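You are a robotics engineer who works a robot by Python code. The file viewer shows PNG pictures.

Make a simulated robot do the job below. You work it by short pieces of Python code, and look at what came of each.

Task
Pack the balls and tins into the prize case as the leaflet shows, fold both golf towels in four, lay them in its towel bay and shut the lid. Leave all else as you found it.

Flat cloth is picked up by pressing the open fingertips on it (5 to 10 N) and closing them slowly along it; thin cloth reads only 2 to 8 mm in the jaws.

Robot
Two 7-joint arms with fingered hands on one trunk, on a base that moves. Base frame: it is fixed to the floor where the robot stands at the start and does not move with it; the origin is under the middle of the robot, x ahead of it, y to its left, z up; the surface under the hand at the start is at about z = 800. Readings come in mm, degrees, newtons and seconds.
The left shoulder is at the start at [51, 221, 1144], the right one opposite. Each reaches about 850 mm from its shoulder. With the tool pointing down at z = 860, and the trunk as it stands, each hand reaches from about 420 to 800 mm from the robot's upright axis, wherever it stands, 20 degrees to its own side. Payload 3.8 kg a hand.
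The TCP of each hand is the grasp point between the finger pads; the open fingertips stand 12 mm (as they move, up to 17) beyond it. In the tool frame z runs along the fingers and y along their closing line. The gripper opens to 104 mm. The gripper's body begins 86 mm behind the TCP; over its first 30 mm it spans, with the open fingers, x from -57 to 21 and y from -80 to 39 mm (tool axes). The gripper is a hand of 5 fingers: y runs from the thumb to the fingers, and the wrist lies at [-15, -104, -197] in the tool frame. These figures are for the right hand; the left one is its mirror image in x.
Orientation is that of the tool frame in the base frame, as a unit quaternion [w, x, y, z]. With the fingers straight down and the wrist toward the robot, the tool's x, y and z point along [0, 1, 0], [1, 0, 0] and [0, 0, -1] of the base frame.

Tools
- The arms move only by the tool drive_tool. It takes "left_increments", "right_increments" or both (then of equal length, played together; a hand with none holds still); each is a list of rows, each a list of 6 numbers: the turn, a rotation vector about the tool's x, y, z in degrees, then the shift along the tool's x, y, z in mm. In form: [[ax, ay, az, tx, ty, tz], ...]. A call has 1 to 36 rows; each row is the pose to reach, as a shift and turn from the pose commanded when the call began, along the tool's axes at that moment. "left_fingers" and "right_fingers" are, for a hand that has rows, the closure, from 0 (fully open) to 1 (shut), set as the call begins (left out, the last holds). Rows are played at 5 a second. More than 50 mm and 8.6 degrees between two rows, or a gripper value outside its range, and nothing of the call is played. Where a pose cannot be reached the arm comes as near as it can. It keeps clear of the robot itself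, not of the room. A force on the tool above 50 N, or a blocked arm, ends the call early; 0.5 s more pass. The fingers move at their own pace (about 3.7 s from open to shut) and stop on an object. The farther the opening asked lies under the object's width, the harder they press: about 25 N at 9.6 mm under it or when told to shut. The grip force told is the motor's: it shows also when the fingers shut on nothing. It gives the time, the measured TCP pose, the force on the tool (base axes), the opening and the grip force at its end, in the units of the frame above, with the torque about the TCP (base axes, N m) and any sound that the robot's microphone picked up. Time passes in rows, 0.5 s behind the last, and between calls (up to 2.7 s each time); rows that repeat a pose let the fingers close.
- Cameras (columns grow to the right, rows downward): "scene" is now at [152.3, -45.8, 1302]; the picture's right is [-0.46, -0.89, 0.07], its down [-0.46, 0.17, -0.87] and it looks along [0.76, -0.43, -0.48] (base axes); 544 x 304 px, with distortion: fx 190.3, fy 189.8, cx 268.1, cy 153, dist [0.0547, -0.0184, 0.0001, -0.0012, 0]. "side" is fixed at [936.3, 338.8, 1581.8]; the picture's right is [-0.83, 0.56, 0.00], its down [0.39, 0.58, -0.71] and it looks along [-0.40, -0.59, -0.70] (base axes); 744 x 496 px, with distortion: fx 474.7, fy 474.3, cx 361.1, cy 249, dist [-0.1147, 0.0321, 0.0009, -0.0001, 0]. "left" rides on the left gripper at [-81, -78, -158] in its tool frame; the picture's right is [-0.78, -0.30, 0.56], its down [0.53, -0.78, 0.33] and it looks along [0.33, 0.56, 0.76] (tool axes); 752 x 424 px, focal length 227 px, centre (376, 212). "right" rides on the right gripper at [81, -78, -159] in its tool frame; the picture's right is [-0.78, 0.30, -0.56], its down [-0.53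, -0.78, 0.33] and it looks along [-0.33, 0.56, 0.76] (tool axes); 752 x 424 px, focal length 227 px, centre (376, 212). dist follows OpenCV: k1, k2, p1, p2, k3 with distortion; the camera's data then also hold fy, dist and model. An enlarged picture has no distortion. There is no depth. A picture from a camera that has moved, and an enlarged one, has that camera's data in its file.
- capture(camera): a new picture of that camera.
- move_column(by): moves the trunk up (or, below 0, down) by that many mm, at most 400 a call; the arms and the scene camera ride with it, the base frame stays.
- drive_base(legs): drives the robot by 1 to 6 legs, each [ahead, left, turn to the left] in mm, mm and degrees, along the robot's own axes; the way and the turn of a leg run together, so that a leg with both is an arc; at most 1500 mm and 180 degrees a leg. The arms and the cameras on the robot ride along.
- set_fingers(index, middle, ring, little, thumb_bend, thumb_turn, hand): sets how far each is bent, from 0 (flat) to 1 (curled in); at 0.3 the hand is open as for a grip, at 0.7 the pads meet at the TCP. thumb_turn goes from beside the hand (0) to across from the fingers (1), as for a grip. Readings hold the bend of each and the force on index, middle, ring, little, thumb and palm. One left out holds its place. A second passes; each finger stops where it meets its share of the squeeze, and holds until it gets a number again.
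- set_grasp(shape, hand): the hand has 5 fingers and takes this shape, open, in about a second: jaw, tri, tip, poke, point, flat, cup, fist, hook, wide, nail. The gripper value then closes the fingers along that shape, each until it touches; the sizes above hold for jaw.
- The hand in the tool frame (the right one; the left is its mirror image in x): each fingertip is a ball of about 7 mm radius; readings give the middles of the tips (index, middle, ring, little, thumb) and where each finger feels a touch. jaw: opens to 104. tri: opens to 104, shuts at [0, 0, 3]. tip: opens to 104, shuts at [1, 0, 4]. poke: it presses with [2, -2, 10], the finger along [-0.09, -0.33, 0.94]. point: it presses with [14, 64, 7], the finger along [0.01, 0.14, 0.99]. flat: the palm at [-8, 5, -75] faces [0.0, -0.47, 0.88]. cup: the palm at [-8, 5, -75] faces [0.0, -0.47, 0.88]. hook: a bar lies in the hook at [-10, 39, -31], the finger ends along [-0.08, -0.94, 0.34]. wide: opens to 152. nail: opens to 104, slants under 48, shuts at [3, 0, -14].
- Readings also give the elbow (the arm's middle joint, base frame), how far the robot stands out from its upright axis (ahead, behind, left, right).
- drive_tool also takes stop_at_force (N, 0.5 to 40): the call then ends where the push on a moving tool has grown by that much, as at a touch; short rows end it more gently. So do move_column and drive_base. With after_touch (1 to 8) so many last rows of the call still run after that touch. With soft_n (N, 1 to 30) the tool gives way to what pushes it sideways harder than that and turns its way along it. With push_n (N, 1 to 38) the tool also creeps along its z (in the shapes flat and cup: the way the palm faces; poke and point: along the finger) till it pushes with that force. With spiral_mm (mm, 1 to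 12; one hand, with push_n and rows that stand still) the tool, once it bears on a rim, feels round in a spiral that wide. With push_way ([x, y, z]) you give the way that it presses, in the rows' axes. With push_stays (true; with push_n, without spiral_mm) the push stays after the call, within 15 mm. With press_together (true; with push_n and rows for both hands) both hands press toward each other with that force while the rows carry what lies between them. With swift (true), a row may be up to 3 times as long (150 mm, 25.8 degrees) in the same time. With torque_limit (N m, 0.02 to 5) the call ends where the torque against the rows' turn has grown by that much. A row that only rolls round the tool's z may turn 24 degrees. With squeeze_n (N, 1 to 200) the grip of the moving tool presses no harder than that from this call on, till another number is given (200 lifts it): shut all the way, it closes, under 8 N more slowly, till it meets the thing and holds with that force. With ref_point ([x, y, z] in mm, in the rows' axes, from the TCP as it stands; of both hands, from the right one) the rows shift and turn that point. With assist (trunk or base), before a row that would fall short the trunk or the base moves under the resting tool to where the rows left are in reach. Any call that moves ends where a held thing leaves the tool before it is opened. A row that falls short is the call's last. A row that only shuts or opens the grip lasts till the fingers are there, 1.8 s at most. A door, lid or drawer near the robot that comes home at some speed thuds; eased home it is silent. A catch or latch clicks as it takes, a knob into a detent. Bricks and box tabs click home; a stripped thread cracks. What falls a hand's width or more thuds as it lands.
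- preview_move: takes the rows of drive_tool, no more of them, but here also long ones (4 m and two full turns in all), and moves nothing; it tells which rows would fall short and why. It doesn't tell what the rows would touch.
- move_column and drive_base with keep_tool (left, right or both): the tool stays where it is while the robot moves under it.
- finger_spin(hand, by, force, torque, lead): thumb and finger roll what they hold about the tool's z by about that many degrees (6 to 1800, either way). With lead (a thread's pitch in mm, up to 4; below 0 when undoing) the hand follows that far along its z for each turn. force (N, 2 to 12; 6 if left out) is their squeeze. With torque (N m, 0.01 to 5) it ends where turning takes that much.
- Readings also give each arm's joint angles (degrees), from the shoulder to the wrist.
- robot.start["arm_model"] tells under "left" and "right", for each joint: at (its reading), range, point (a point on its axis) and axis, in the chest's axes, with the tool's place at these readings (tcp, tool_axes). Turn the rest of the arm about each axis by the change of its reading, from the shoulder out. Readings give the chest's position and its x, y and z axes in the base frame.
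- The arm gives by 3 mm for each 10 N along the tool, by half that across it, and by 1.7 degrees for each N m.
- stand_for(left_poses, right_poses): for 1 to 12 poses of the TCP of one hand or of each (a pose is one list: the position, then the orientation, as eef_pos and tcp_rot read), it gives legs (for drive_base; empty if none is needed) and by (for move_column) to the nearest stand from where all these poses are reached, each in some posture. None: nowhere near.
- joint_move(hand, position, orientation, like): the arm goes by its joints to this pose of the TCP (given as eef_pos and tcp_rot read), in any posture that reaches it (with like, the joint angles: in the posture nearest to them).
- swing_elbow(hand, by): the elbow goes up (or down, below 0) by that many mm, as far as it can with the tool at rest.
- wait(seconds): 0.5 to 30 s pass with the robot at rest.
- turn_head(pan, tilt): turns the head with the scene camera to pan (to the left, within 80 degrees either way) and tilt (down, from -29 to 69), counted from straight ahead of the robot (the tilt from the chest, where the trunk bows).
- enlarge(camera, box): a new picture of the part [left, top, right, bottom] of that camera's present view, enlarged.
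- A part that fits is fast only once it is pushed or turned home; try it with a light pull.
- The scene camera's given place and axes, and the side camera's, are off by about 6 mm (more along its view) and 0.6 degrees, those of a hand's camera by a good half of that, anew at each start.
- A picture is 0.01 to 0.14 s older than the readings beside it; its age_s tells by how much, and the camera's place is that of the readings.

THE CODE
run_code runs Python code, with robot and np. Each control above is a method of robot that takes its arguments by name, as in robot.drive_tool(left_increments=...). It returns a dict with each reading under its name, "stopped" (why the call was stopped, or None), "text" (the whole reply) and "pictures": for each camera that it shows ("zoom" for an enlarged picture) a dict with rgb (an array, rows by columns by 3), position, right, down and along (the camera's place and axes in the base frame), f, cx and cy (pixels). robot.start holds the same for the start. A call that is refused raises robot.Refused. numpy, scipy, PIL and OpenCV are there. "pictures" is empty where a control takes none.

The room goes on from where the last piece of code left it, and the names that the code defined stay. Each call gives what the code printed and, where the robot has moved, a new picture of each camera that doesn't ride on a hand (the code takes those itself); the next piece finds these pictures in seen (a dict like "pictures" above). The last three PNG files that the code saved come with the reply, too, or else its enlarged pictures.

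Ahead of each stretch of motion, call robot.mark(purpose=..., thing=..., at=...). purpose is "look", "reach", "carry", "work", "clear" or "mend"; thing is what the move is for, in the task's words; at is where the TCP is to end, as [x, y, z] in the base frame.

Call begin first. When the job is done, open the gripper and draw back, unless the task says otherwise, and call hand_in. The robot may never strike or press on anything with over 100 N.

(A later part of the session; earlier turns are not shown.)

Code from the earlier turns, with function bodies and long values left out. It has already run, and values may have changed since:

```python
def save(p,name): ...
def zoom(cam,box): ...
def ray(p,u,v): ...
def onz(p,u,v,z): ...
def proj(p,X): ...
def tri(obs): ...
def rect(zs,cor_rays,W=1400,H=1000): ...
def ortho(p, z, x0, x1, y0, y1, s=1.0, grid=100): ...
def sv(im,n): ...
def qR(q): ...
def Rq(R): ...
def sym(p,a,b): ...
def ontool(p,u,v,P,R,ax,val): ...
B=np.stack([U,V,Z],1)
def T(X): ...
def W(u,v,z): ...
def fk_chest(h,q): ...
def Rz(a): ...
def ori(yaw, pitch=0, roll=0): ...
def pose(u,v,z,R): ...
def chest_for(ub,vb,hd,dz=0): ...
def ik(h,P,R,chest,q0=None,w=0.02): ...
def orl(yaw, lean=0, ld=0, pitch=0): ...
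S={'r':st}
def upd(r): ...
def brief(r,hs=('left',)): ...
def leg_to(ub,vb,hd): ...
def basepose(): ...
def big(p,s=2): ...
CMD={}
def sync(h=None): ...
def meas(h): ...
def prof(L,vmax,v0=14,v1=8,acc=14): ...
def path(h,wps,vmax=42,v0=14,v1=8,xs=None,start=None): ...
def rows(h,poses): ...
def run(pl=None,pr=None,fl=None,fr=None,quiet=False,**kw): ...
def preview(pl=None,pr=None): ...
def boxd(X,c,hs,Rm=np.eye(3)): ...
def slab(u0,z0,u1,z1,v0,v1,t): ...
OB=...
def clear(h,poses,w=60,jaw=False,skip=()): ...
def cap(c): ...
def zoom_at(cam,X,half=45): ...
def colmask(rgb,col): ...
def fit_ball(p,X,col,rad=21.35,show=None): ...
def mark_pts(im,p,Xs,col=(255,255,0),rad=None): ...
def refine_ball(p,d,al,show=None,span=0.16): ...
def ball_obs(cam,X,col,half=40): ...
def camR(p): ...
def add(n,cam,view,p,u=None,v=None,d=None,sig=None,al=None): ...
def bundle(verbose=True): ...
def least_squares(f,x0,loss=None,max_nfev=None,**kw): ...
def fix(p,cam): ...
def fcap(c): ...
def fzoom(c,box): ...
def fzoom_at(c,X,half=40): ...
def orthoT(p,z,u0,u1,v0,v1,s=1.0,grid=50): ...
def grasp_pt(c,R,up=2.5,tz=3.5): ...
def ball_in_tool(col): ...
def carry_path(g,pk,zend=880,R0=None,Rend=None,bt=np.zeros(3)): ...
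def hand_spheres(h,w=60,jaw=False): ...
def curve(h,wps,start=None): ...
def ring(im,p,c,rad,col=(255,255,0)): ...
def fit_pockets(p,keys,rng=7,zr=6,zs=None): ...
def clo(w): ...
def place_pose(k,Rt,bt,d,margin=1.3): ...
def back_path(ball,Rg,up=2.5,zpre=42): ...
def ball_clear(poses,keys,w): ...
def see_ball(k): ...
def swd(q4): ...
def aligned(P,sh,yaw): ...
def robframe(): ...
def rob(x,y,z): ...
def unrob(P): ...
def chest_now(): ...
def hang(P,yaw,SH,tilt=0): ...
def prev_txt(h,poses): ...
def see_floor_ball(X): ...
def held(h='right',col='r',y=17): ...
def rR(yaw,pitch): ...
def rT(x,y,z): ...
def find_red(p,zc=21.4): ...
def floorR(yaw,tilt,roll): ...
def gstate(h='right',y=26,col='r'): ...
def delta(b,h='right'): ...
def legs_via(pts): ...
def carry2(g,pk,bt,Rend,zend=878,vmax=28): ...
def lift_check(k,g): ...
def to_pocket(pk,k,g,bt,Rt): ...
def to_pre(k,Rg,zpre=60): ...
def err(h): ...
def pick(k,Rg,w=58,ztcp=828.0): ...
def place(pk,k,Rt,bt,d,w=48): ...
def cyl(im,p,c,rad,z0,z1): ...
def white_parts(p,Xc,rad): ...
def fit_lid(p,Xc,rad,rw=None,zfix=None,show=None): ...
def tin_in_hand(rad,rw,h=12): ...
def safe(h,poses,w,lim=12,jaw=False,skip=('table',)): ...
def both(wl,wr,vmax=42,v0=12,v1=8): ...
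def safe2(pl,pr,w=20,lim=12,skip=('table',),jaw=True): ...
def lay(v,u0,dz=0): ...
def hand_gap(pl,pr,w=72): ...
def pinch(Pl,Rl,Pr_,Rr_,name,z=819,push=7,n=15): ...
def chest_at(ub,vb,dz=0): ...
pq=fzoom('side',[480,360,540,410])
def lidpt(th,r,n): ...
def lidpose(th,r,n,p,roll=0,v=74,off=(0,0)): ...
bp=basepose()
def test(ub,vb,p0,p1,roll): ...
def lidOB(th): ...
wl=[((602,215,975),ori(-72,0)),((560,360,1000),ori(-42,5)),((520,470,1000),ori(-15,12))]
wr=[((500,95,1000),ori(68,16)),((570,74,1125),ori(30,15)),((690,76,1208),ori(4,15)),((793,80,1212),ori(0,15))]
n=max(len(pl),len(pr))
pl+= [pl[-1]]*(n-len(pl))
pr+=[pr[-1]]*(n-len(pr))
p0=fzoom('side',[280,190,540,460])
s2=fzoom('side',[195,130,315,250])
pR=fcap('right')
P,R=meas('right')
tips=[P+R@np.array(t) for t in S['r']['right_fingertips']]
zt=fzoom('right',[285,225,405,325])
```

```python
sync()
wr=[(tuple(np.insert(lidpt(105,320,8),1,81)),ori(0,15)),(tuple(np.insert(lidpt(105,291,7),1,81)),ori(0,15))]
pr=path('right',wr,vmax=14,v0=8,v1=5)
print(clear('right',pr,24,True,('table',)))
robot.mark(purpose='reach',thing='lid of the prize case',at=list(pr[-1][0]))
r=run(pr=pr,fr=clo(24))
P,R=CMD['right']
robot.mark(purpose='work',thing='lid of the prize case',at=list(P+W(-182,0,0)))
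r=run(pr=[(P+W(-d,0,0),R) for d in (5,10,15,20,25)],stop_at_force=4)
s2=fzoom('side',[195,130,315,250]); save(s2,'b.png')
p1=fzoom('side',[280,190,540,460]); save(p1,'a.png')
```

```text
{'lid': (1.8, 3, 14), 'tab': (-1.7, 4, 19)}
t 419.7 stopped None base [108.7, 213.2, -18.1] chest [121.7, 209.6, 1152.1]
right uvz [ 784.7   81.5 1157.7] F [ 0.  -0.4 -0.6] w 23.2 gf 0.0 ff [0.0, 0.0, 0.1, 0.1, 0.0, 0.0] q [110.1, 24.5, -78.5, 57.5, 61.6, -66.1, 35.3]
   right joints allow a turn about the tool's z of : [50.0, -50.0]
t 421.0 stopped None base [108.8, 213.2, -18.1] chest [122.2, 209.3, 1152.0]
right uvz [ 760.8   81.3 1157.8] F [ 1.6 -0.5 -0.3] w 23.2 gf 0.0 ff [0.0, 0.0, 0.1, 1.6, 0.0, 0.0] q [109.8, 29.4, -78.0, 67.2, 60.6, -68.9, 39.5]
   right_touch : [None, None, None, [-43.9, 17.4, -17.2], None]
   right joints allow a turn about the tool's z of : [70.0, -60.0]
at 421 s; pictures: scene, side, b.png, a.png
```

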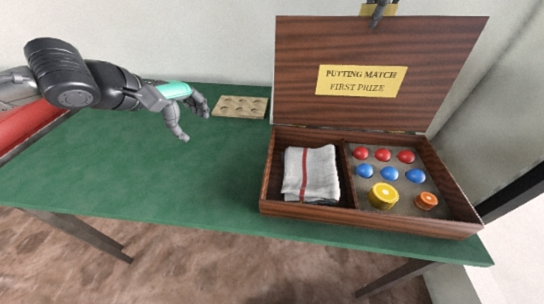

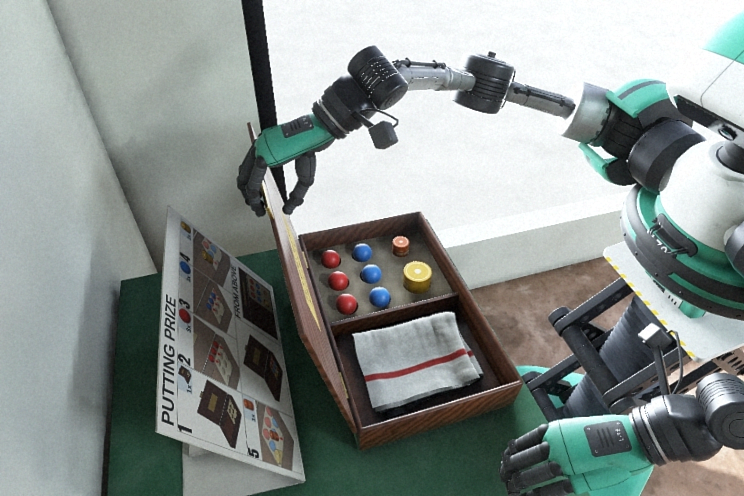

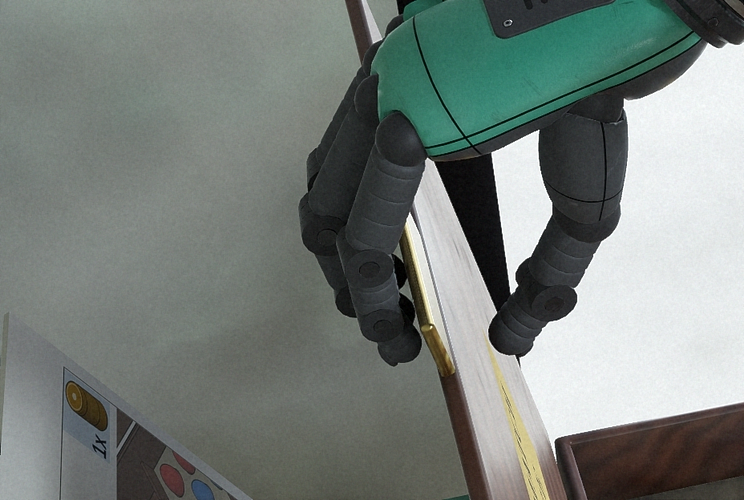

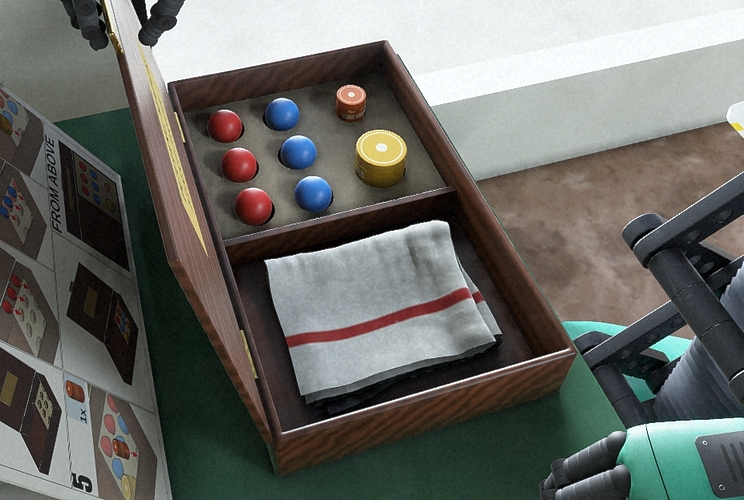

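```python
robot.mark(purpose='work',thing='lid of the prize case',at=list(W(603,81,1158)))
r=upd(robot.drive_base(legs=[[-158,0,0]],stop_at_force=6)); sync(); brief(r,('right',)); print(basepose())
p1=fzoom('side',[280,190,540,460]); save(p1,'a.png')
P,R=meas('right'); c=proj(fcap('side'),P)[0]; s2=fzoom('side',[int(c[0]-60),int(c[1]-70),int(c[0]+60),int(c[1]+50)]); save(s2,'b.png')
pR=fcap('right'); save(pR,'c.png')
```

```text
t 426.7 stopped None base [-40.9, 262.7, -18.1] chest [-27.5, 257.9, 1151.9]
right uvz [ 603.1   81.8 1158.3] F [ 0.3 -0.1 -0.5] w 23.9 gf 0.0 ff [0.0, 0.3, 0.1, 0.0, 0.1, 0.0] q [109.8, 29.5, -78.1, 67.4, 60.5, -69.0, 39.7]
(np.float64(-119.24824877696132), np.float64(237.6214535003688), np.float64(-0.3000000000000007))
at 427 s; pictures: scene, side, a.png, b.png, c.png
```

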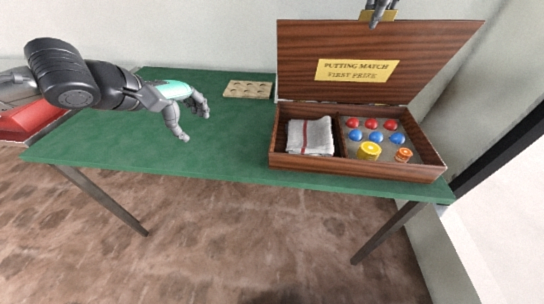

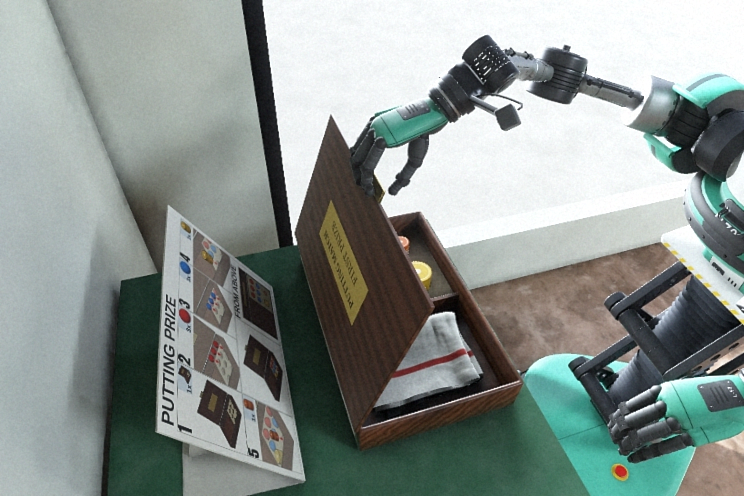

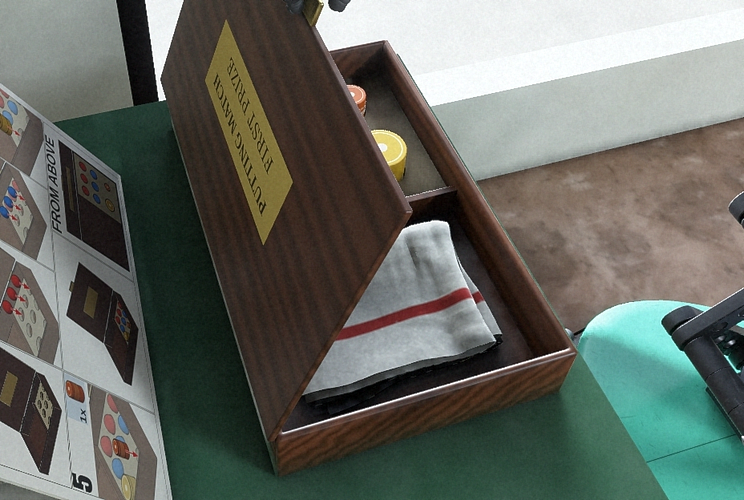

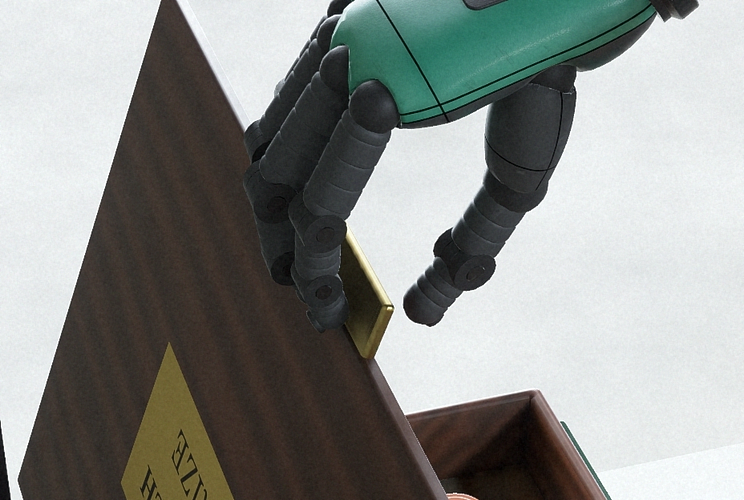

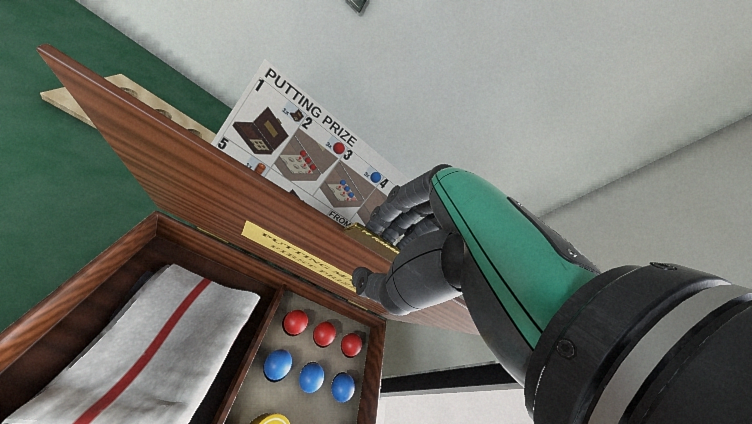

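```python
a1=fzoom('scene',[420,150,460,190]); a2=fzoom('side',[395,195,445,235]); a3=fzoom('scene',[255,140,295,180])
save(a1,'a.png'); save(a2,'b.png'); save(a3,'c.png')
```

```text
at 427 s; pictures: a.png, b.png, c.png
```

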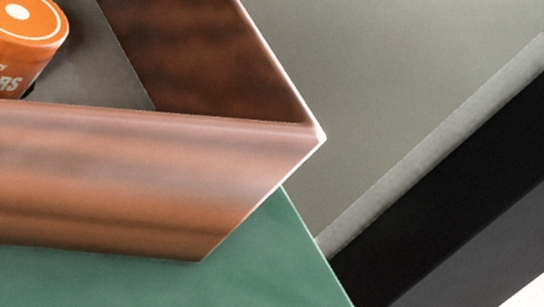

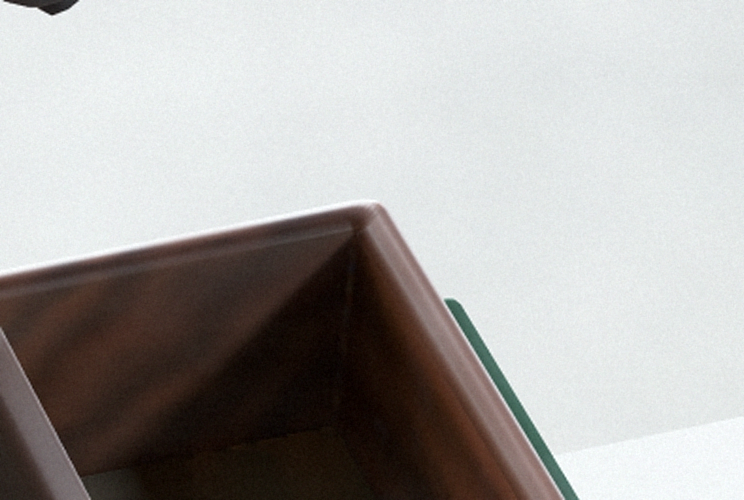

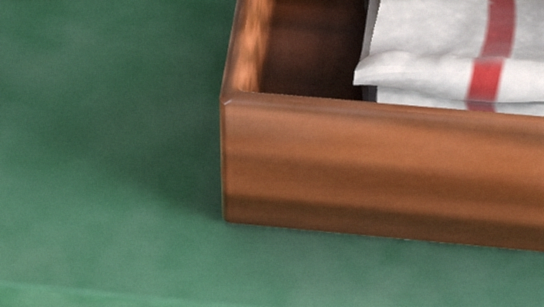

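```python
X,e=tri([(a1,324,138),(a2,379,203)]); print('rim FR',T(X),e)
X,e=tri([(a3,222,102),(pq,501,234)]); print('rim FL',T(X),e)
def thumbpose(th,rt,p,nt=-2.2,v=81,w=24):
    R=ori(0,p); u,z=lidpt(th,rt,nt); P=W(u,v,z)-R@np.array([0,-(w/2+7.5),3.4]); return (tuple(T(P)),R)
sync()
wr=[thumbpose(60,297,20,-7),thumbpose(50,297,26,-6),thumbpose(40,297,33,-4),thumbpose(30,297,42,-3),thumbpose(20,298,52,-2),thumbpose(9,300,62,-2)]
for w_ in wr: print(np.round(w_[0]))
pr=path('right',wr,vmax=24,v0=6,v1=6)
print(len(pr),prev_txt('right',pr)[:200]); print(clear('right',pr,24,True,('lid','tab')))
```

```text
rim FR [ 417.1 -160.4  873.8] [1.0, 1.0]
rim FL [413.1 305.7 875.5] [0.6, 0.6]
[ 566.   81. 1143.]
[ 524.   81. 1114.]
[ 487.   81. 1080.]
[ 457.   81. 1040.]
[432.  81. 997.]
[413.  81. 943.]
15 every row is in reach
right fingertips at the last pose, as now bent (base frame): [[432.0, -47.0, 958.0], [427.0, -63.0, 958.0], [419.0, -78.0, 960.0], [405.0, -88.0, 967.0], [412.0, -47.0, 924.0]]
{'wallF': (39.8, 14, 14)}
at 427 s; pictures: scene, side
```

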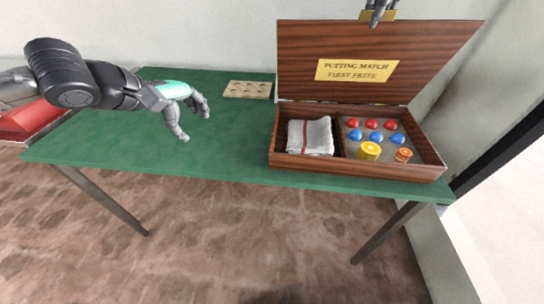

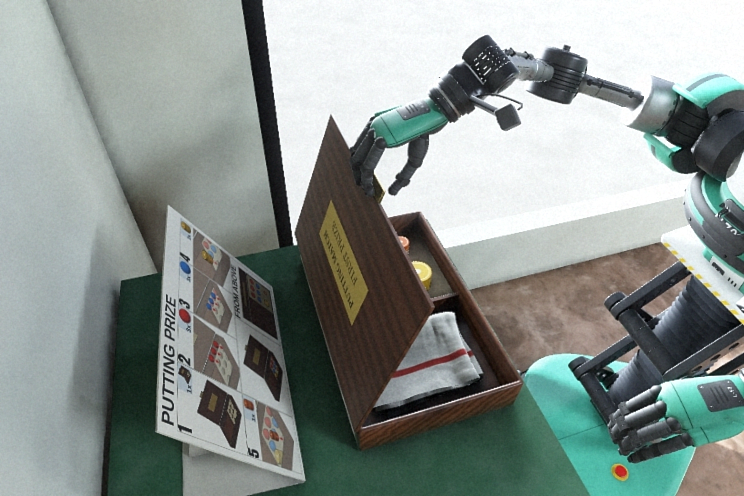

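```python
OB['wallF']=([420,71,839],[5,233,37])
pr=path('right',wr,vmax=21,v0=6,v1=6)
robot.mark(purpose='work',thing='lid of the prize case',at=list(W(406,81,888)))
r=run(pr=pr)
P,R=meas('right'); c=proj(fcap('side'),P)[0]; s2=fzoom('side',[int(c[0]-60),int(c[1]-50),int(c[0]+60),int(c[1]+50)]); save(s2,'b.png')
zt=fzoom('right',[285,205,445,345]); save(zt,'c.png')
p1=fzoom('side',[280,190,540,460]); save(p1,'a.png')
```

```text
t 431.0 stopped None base [-40.6, 262.6, -18.1] chest [-26.2, 257.7, 1152.2]
right uvz [413.5  81.6 943. ] F [ 1.3 -0.2 -3.4] w 25.1 gf 0.1 ff [0.0, 0.1, 0.0, 0.1, 2.1, 0.1] q [70.4, 59.4, -101.3, 127.2, -47.3, -78.5, 110.5]
   right_touch : [None, None, None, None, [-0.1, -14.5, 0.8]]
   right joints allow a turn about the tool's z of : [170.0, -100.0]
at 431 s; pictures: scene, side, b.png, c.png, a.png
```

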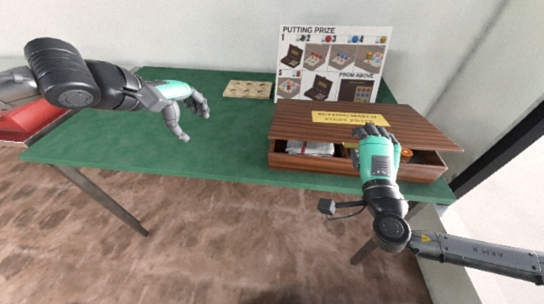

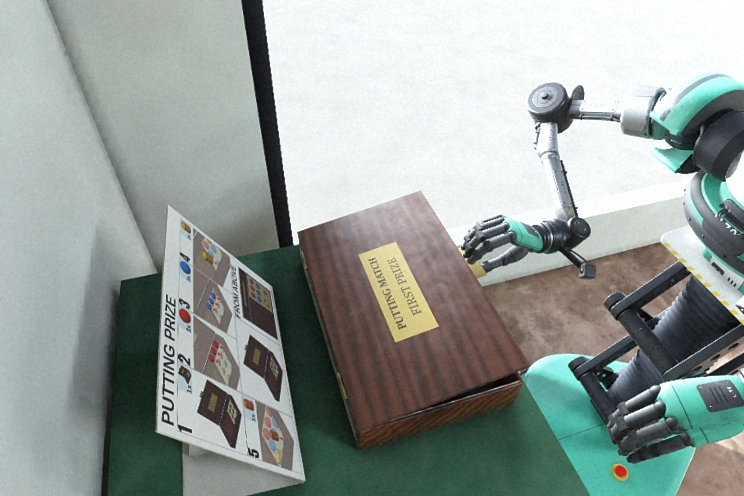

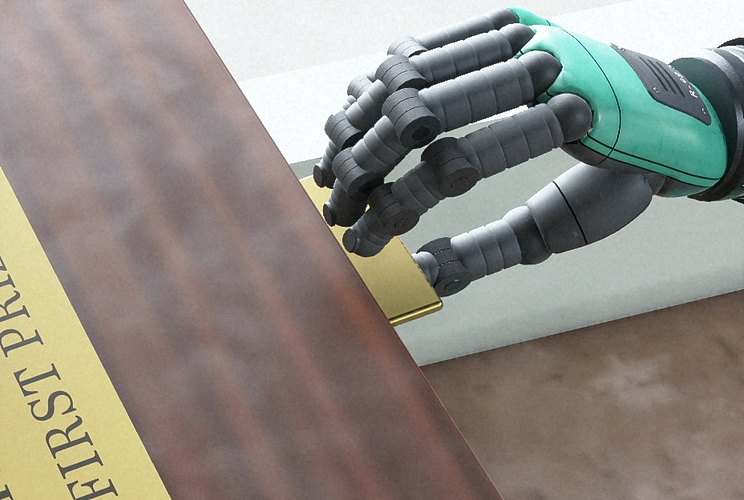

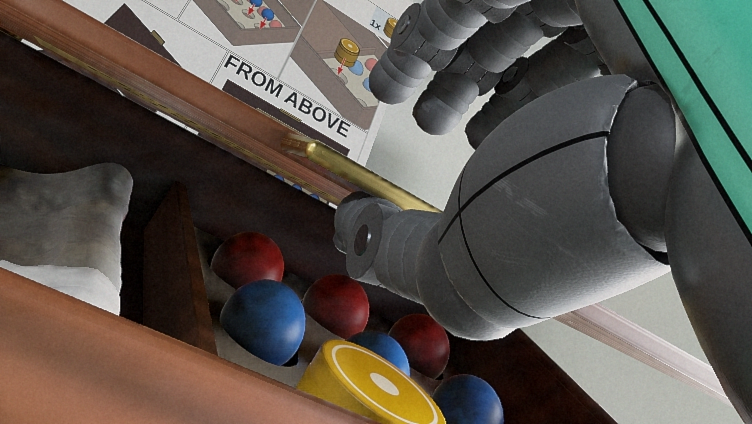

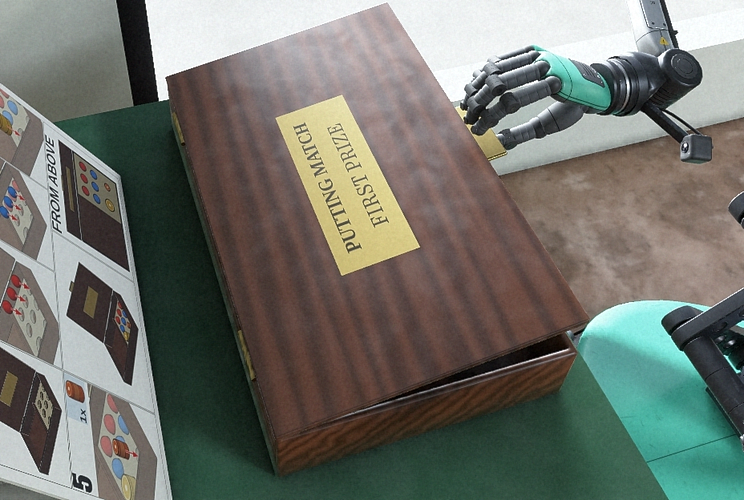

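```python
def thumbat(u,z,p,v=81,w=24):
    R=ori(0,p); P=W(u,v,z)-R@np.array([0,-(w/2+7.5),3.4]); return (tuple(T(P)),R)
pr=path('right',[thumbat(402.5,898,65),thumbat(401.5,880,67),thumbat(401.5,867,68)],vmax=8,v0=5,v1=3)
print(len(pr),prev_txt('right',pr)[:60],clear('right',pr,24,True,('lid','tab')))
robot.mark(purpose='work',thing='lid of the prize case',at=list(pr[-1][0]))
r=run(pr=pr,stop_at_force=8)
print([l for l in r['text'].split('\n') if 'sound' in l or 'heard' in l])
zt=fzoom('right',[285,205,445,345]); save(zt,'c.png')
p1=fzoom('side',[280,190,540,460]); save(p1,'a.png')
a3=fzoom('scene',[255,125,335,185]); save(a3,'b.png')
```

```text
8 every row is in reach
right fingertips at the last pose, as  {'wallF': (6.3, 7, 14), 'divider': (21.4, 7, 14)}
t 433.7 stopped None base [-40.6, 262.7, -18.1] chest [-26.2, 257.9, 1152.1]
right uvz [406.7  81.9 887. ] F [ 1.6  0.3 -1.8] w 24.2 gf 0.1 ff [0.1, 0.0, 0.0, 0.1, 0.4, 0.1] q [63.8, 53.4, -105.9, 115.9, -61.3, -84.3, 119.6]
   right_touch : [None, None, None, None, [0.1, -13.5, -1.4]]
   right joints allow a turn about the tool's z of : [160.0, -110.0]
[]
at 434 s; pictures: scene, side, c.png, a.png, b.png
```

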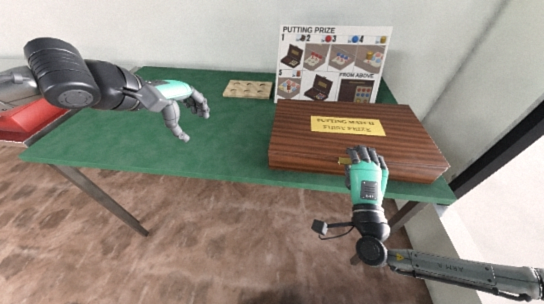

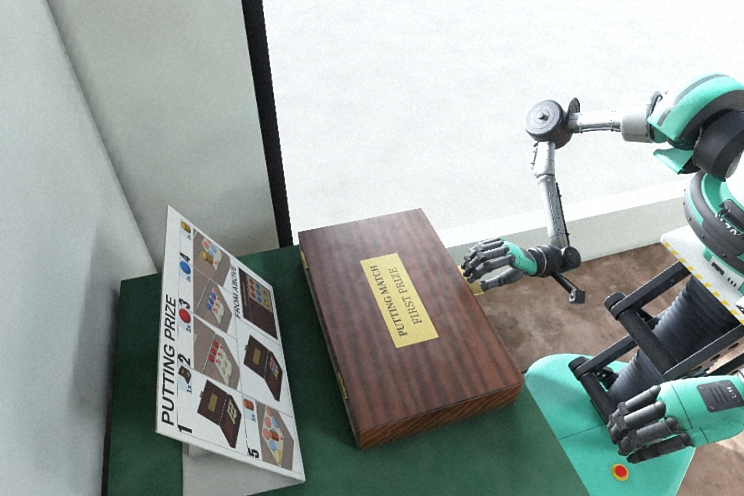

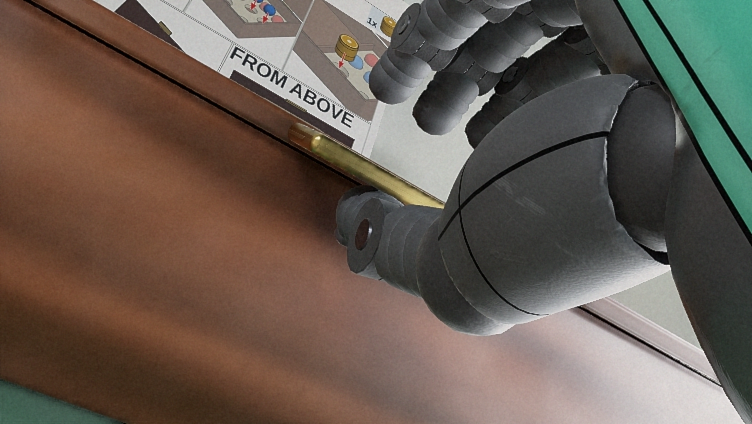

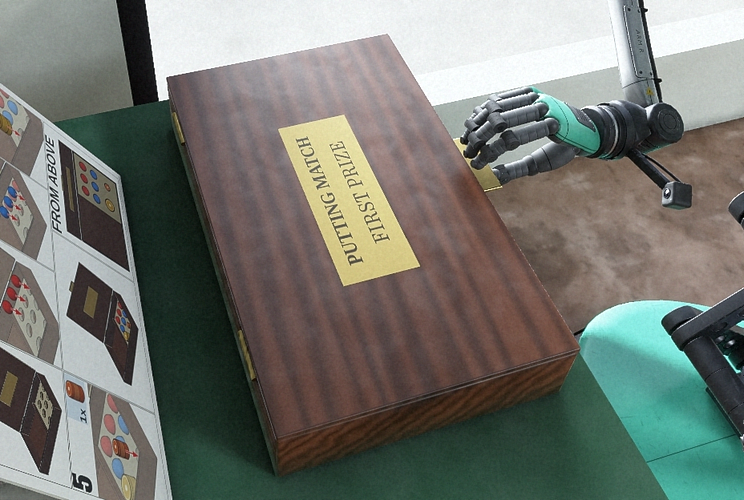

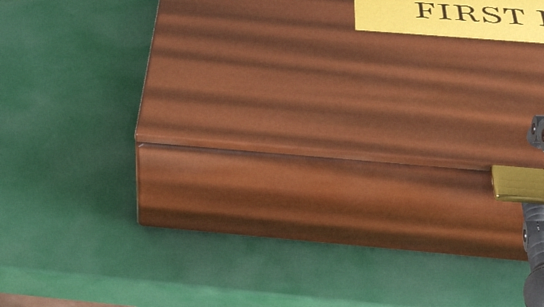

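```python
sync()
OB['lid'],OB['tab']=lidOB(-0.8)
pr=path('right',[((392,81,883),ori(0,68)),((355,72,886),ori(0,64)),((322,35,905),ori(4,55))],vmax=20,v0=5,v1=6)
t=prev_txt('right',pr); print(len(pr),t[:200],clear('right',pr[2:],60,True))
assert 'fall short' not in t
robot.mark(purpose='clear',thing='lid of the prize case',at=list(pr[-1][0]))
r=run(pr=pr,fr=0)
print(r['text'][-400:])
pR=fcap('right'); save(pR,'c.png')
p1=fzoom('side',[280,190,540,460]); save(p1,'a.png')
a3=fzoom('scene',[255,110,455,200]); save(a3,'b.png')
```

```text
7 every row is in reach
right fingertips at the last pose, as now bent (base frame): [[332.0, -63.0, 918.0], [328.0, -79.0, 918.0], [321.0, -95.0, 921.0], [309.0, -107.0, 929.0], [308.0, -63.0, 887.0]] {'lid': (39.1, 0, 10), 'tab': (26.9, 0, 10)}
t 435.5 stopped None base [-40.6, 262.7, -18.1] chest [-26.4, 257.9, 1152.1]
right uvz [321.   34.6 905. ] F [ 1.3  0.3 -1.5] w 97.0 gf 0.1 ff [0.1, 0.1, 0.1, 0.0, 0.0, 0.1] q [63.9, 79.1, -108.0, 139.8, -58.3, -71.3, 117.1]
   right joints allow a turn about the tool's z of : [150.0, -70.0]
 -71.3, 117.1]
right_elbow: [-85.0, -252.1, 1091.9]
right joints allow a turn about the tool's z of: [150.0, -70.0]
trunk travel left (down, up): [-225.0, 232.0]
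robot x, y, heading: [-40.6, 262.7, -18.1]
stands out: [540.0, 370.0, 580.0, 570.0]
chest position: [-26.4, 257.9, 1152.1]
chest axes: [[0.941, -0.3075, -0.1413], [0.3106, 0.9505, 0.0], [0.1343, -0.0439, 0.99]]
head pan, tilt: [7.9, 37.9]
at 436 s; pictures: scene, side, c.png, a.png, b.png
```

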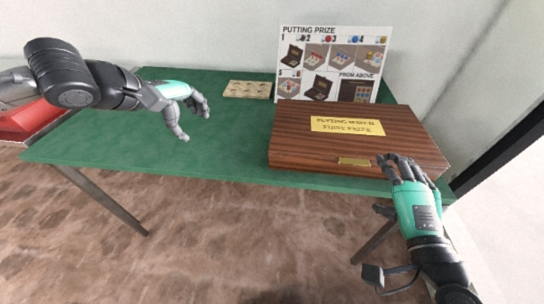

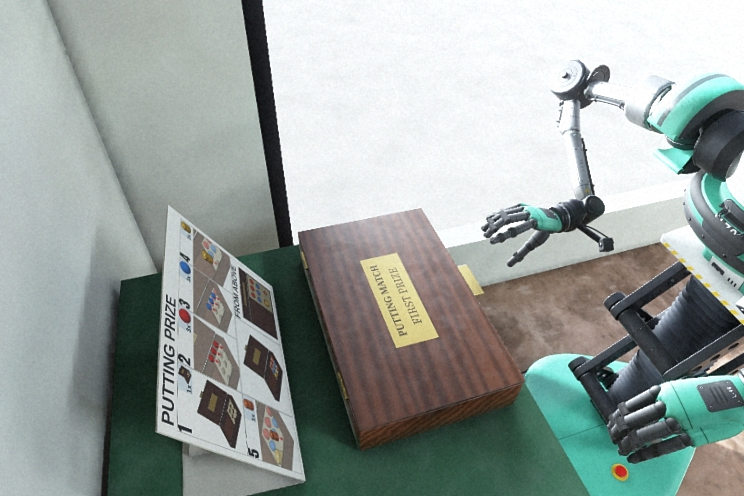

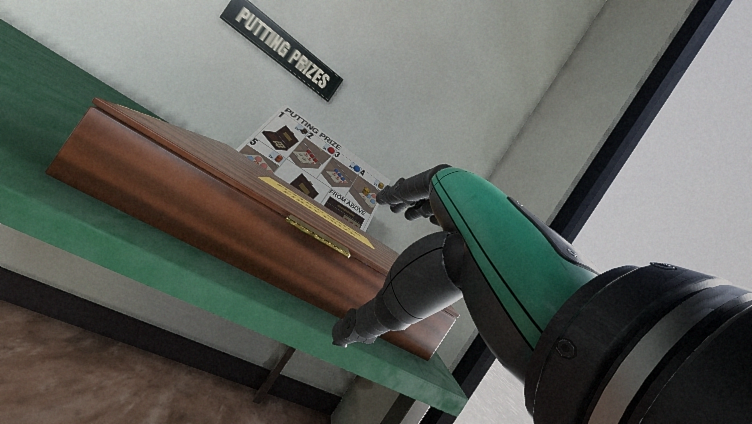

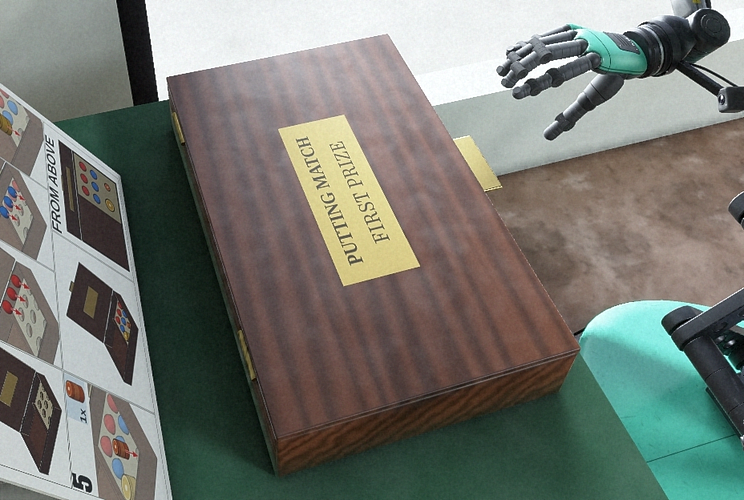

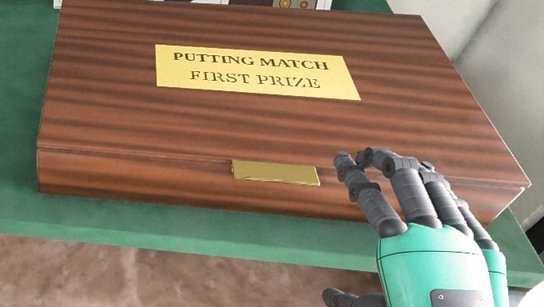

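```python
z1=fzoom('right',[60,85,190,160]); save(z1,'a.png')
z2=fzoom('side',[350,370,530,455]); save(z2,'b.png')
z3=fzoom('side',[490,365,535,410]); save(z3,'c.png')
print(S['r']['left_gripper_width'],S['r']['right_gripper_width'],T(S['r']['left_eef_pos']))
```

```text
58.3 97.0 [365.7 471.  999.7]
at 438 s; pictures: a.png, b.png, c.png
```

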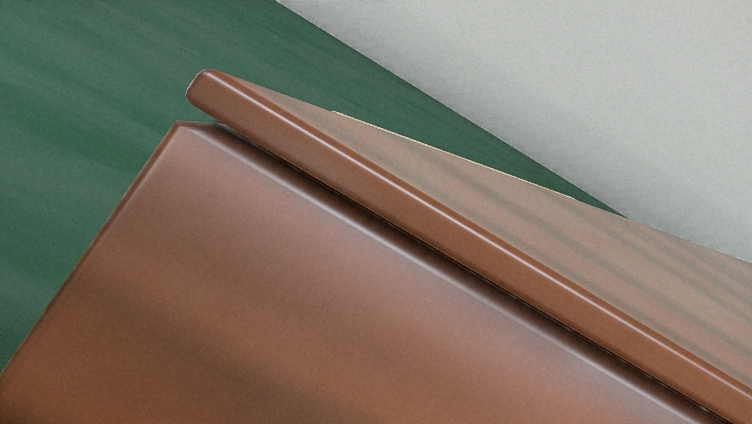

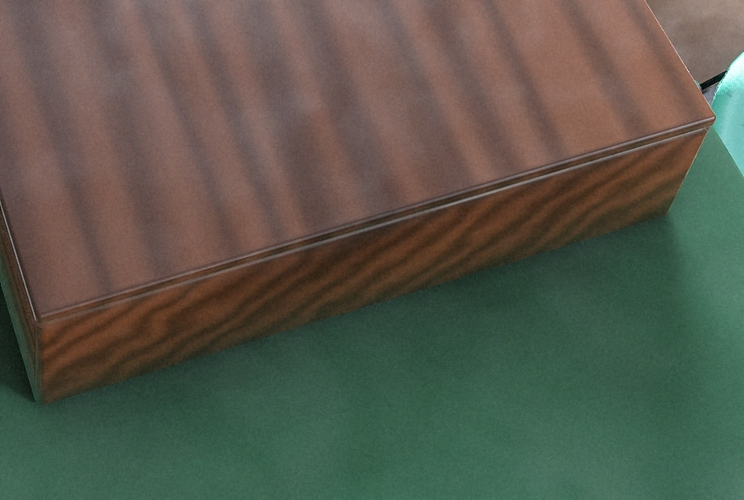

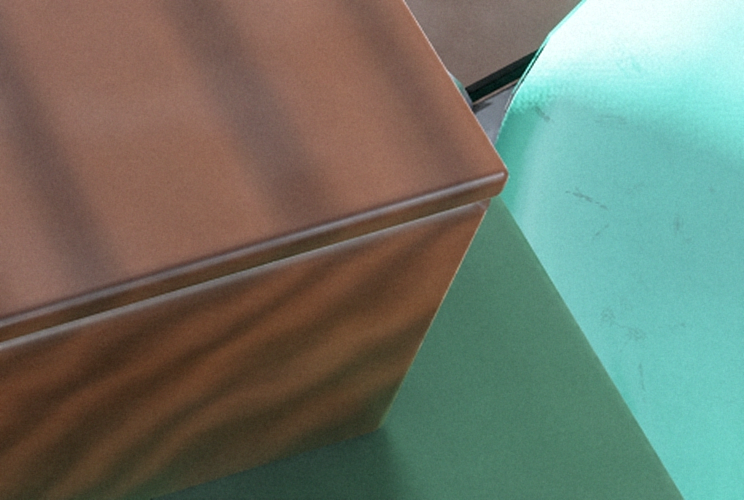

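```python
z4=fzoom('side',[345,412,390,457]); save(z4,'a.png')
pL=fcap('left'); save(pL,'b.png')
print(proj(pL,[W(413,306,876),W(702,308,876)]))
z5=fzoom('scene',[262,95,292,175]); save(z5,'c.png')
```

```text
[[514.1 177.6]
 [404.2 125.2]]
at 441 s; pictures: a.png, b.png, c.png
```

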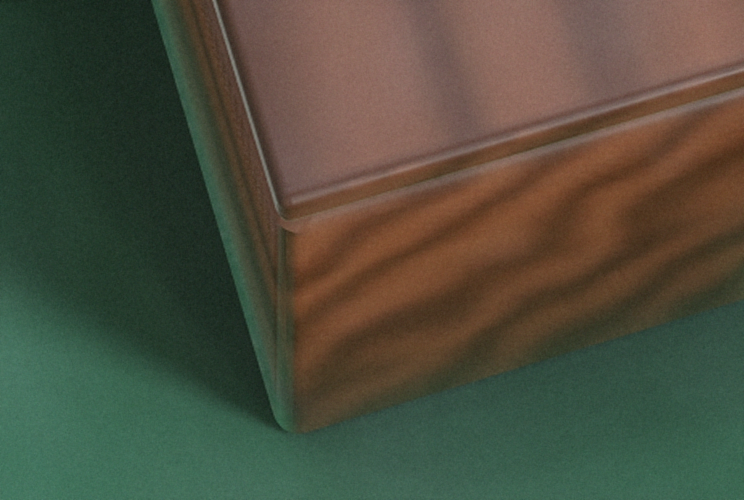

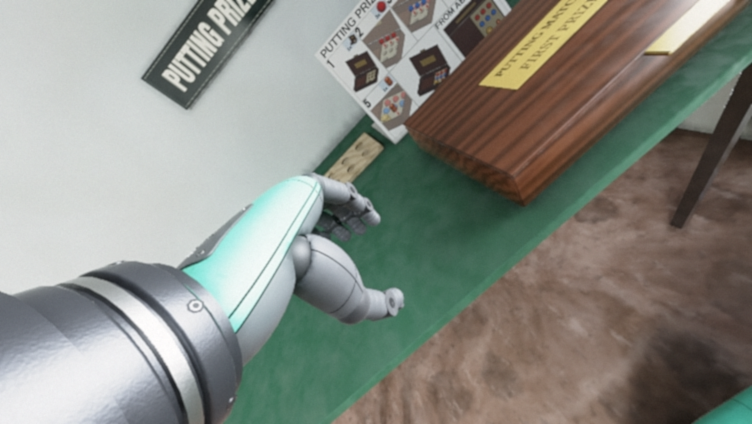

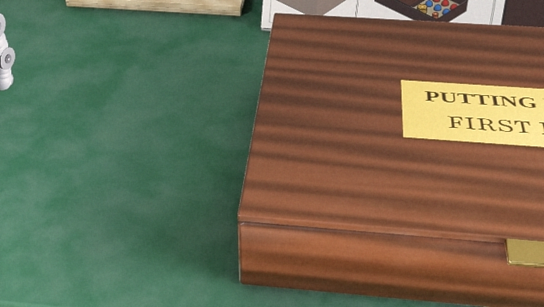

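```python
def onv(p,a,b,v):
    d=B.T@ray(p,a,b); o=T(np.array(p['position'])); return np.round(o+d*(v-o[1])/d[1],1)
print('back lid top/rim',onv(z4,292,198,308.3),onv(z4,296,228,308.3))
print('front lid top/rim',onv(z3,497,176,306),onv(z3,478,205,306))
```

```text
back lid top/rim [699.7 308.3 886.2] [699.1 308.3 876.1]
front lid top/rim [415.5 306.  886.9] [416.5 306.  878.6]
at 441 s; pictures: none, as the robot has not moved
```

Request:
hand_in()

```text
Handed in.
```

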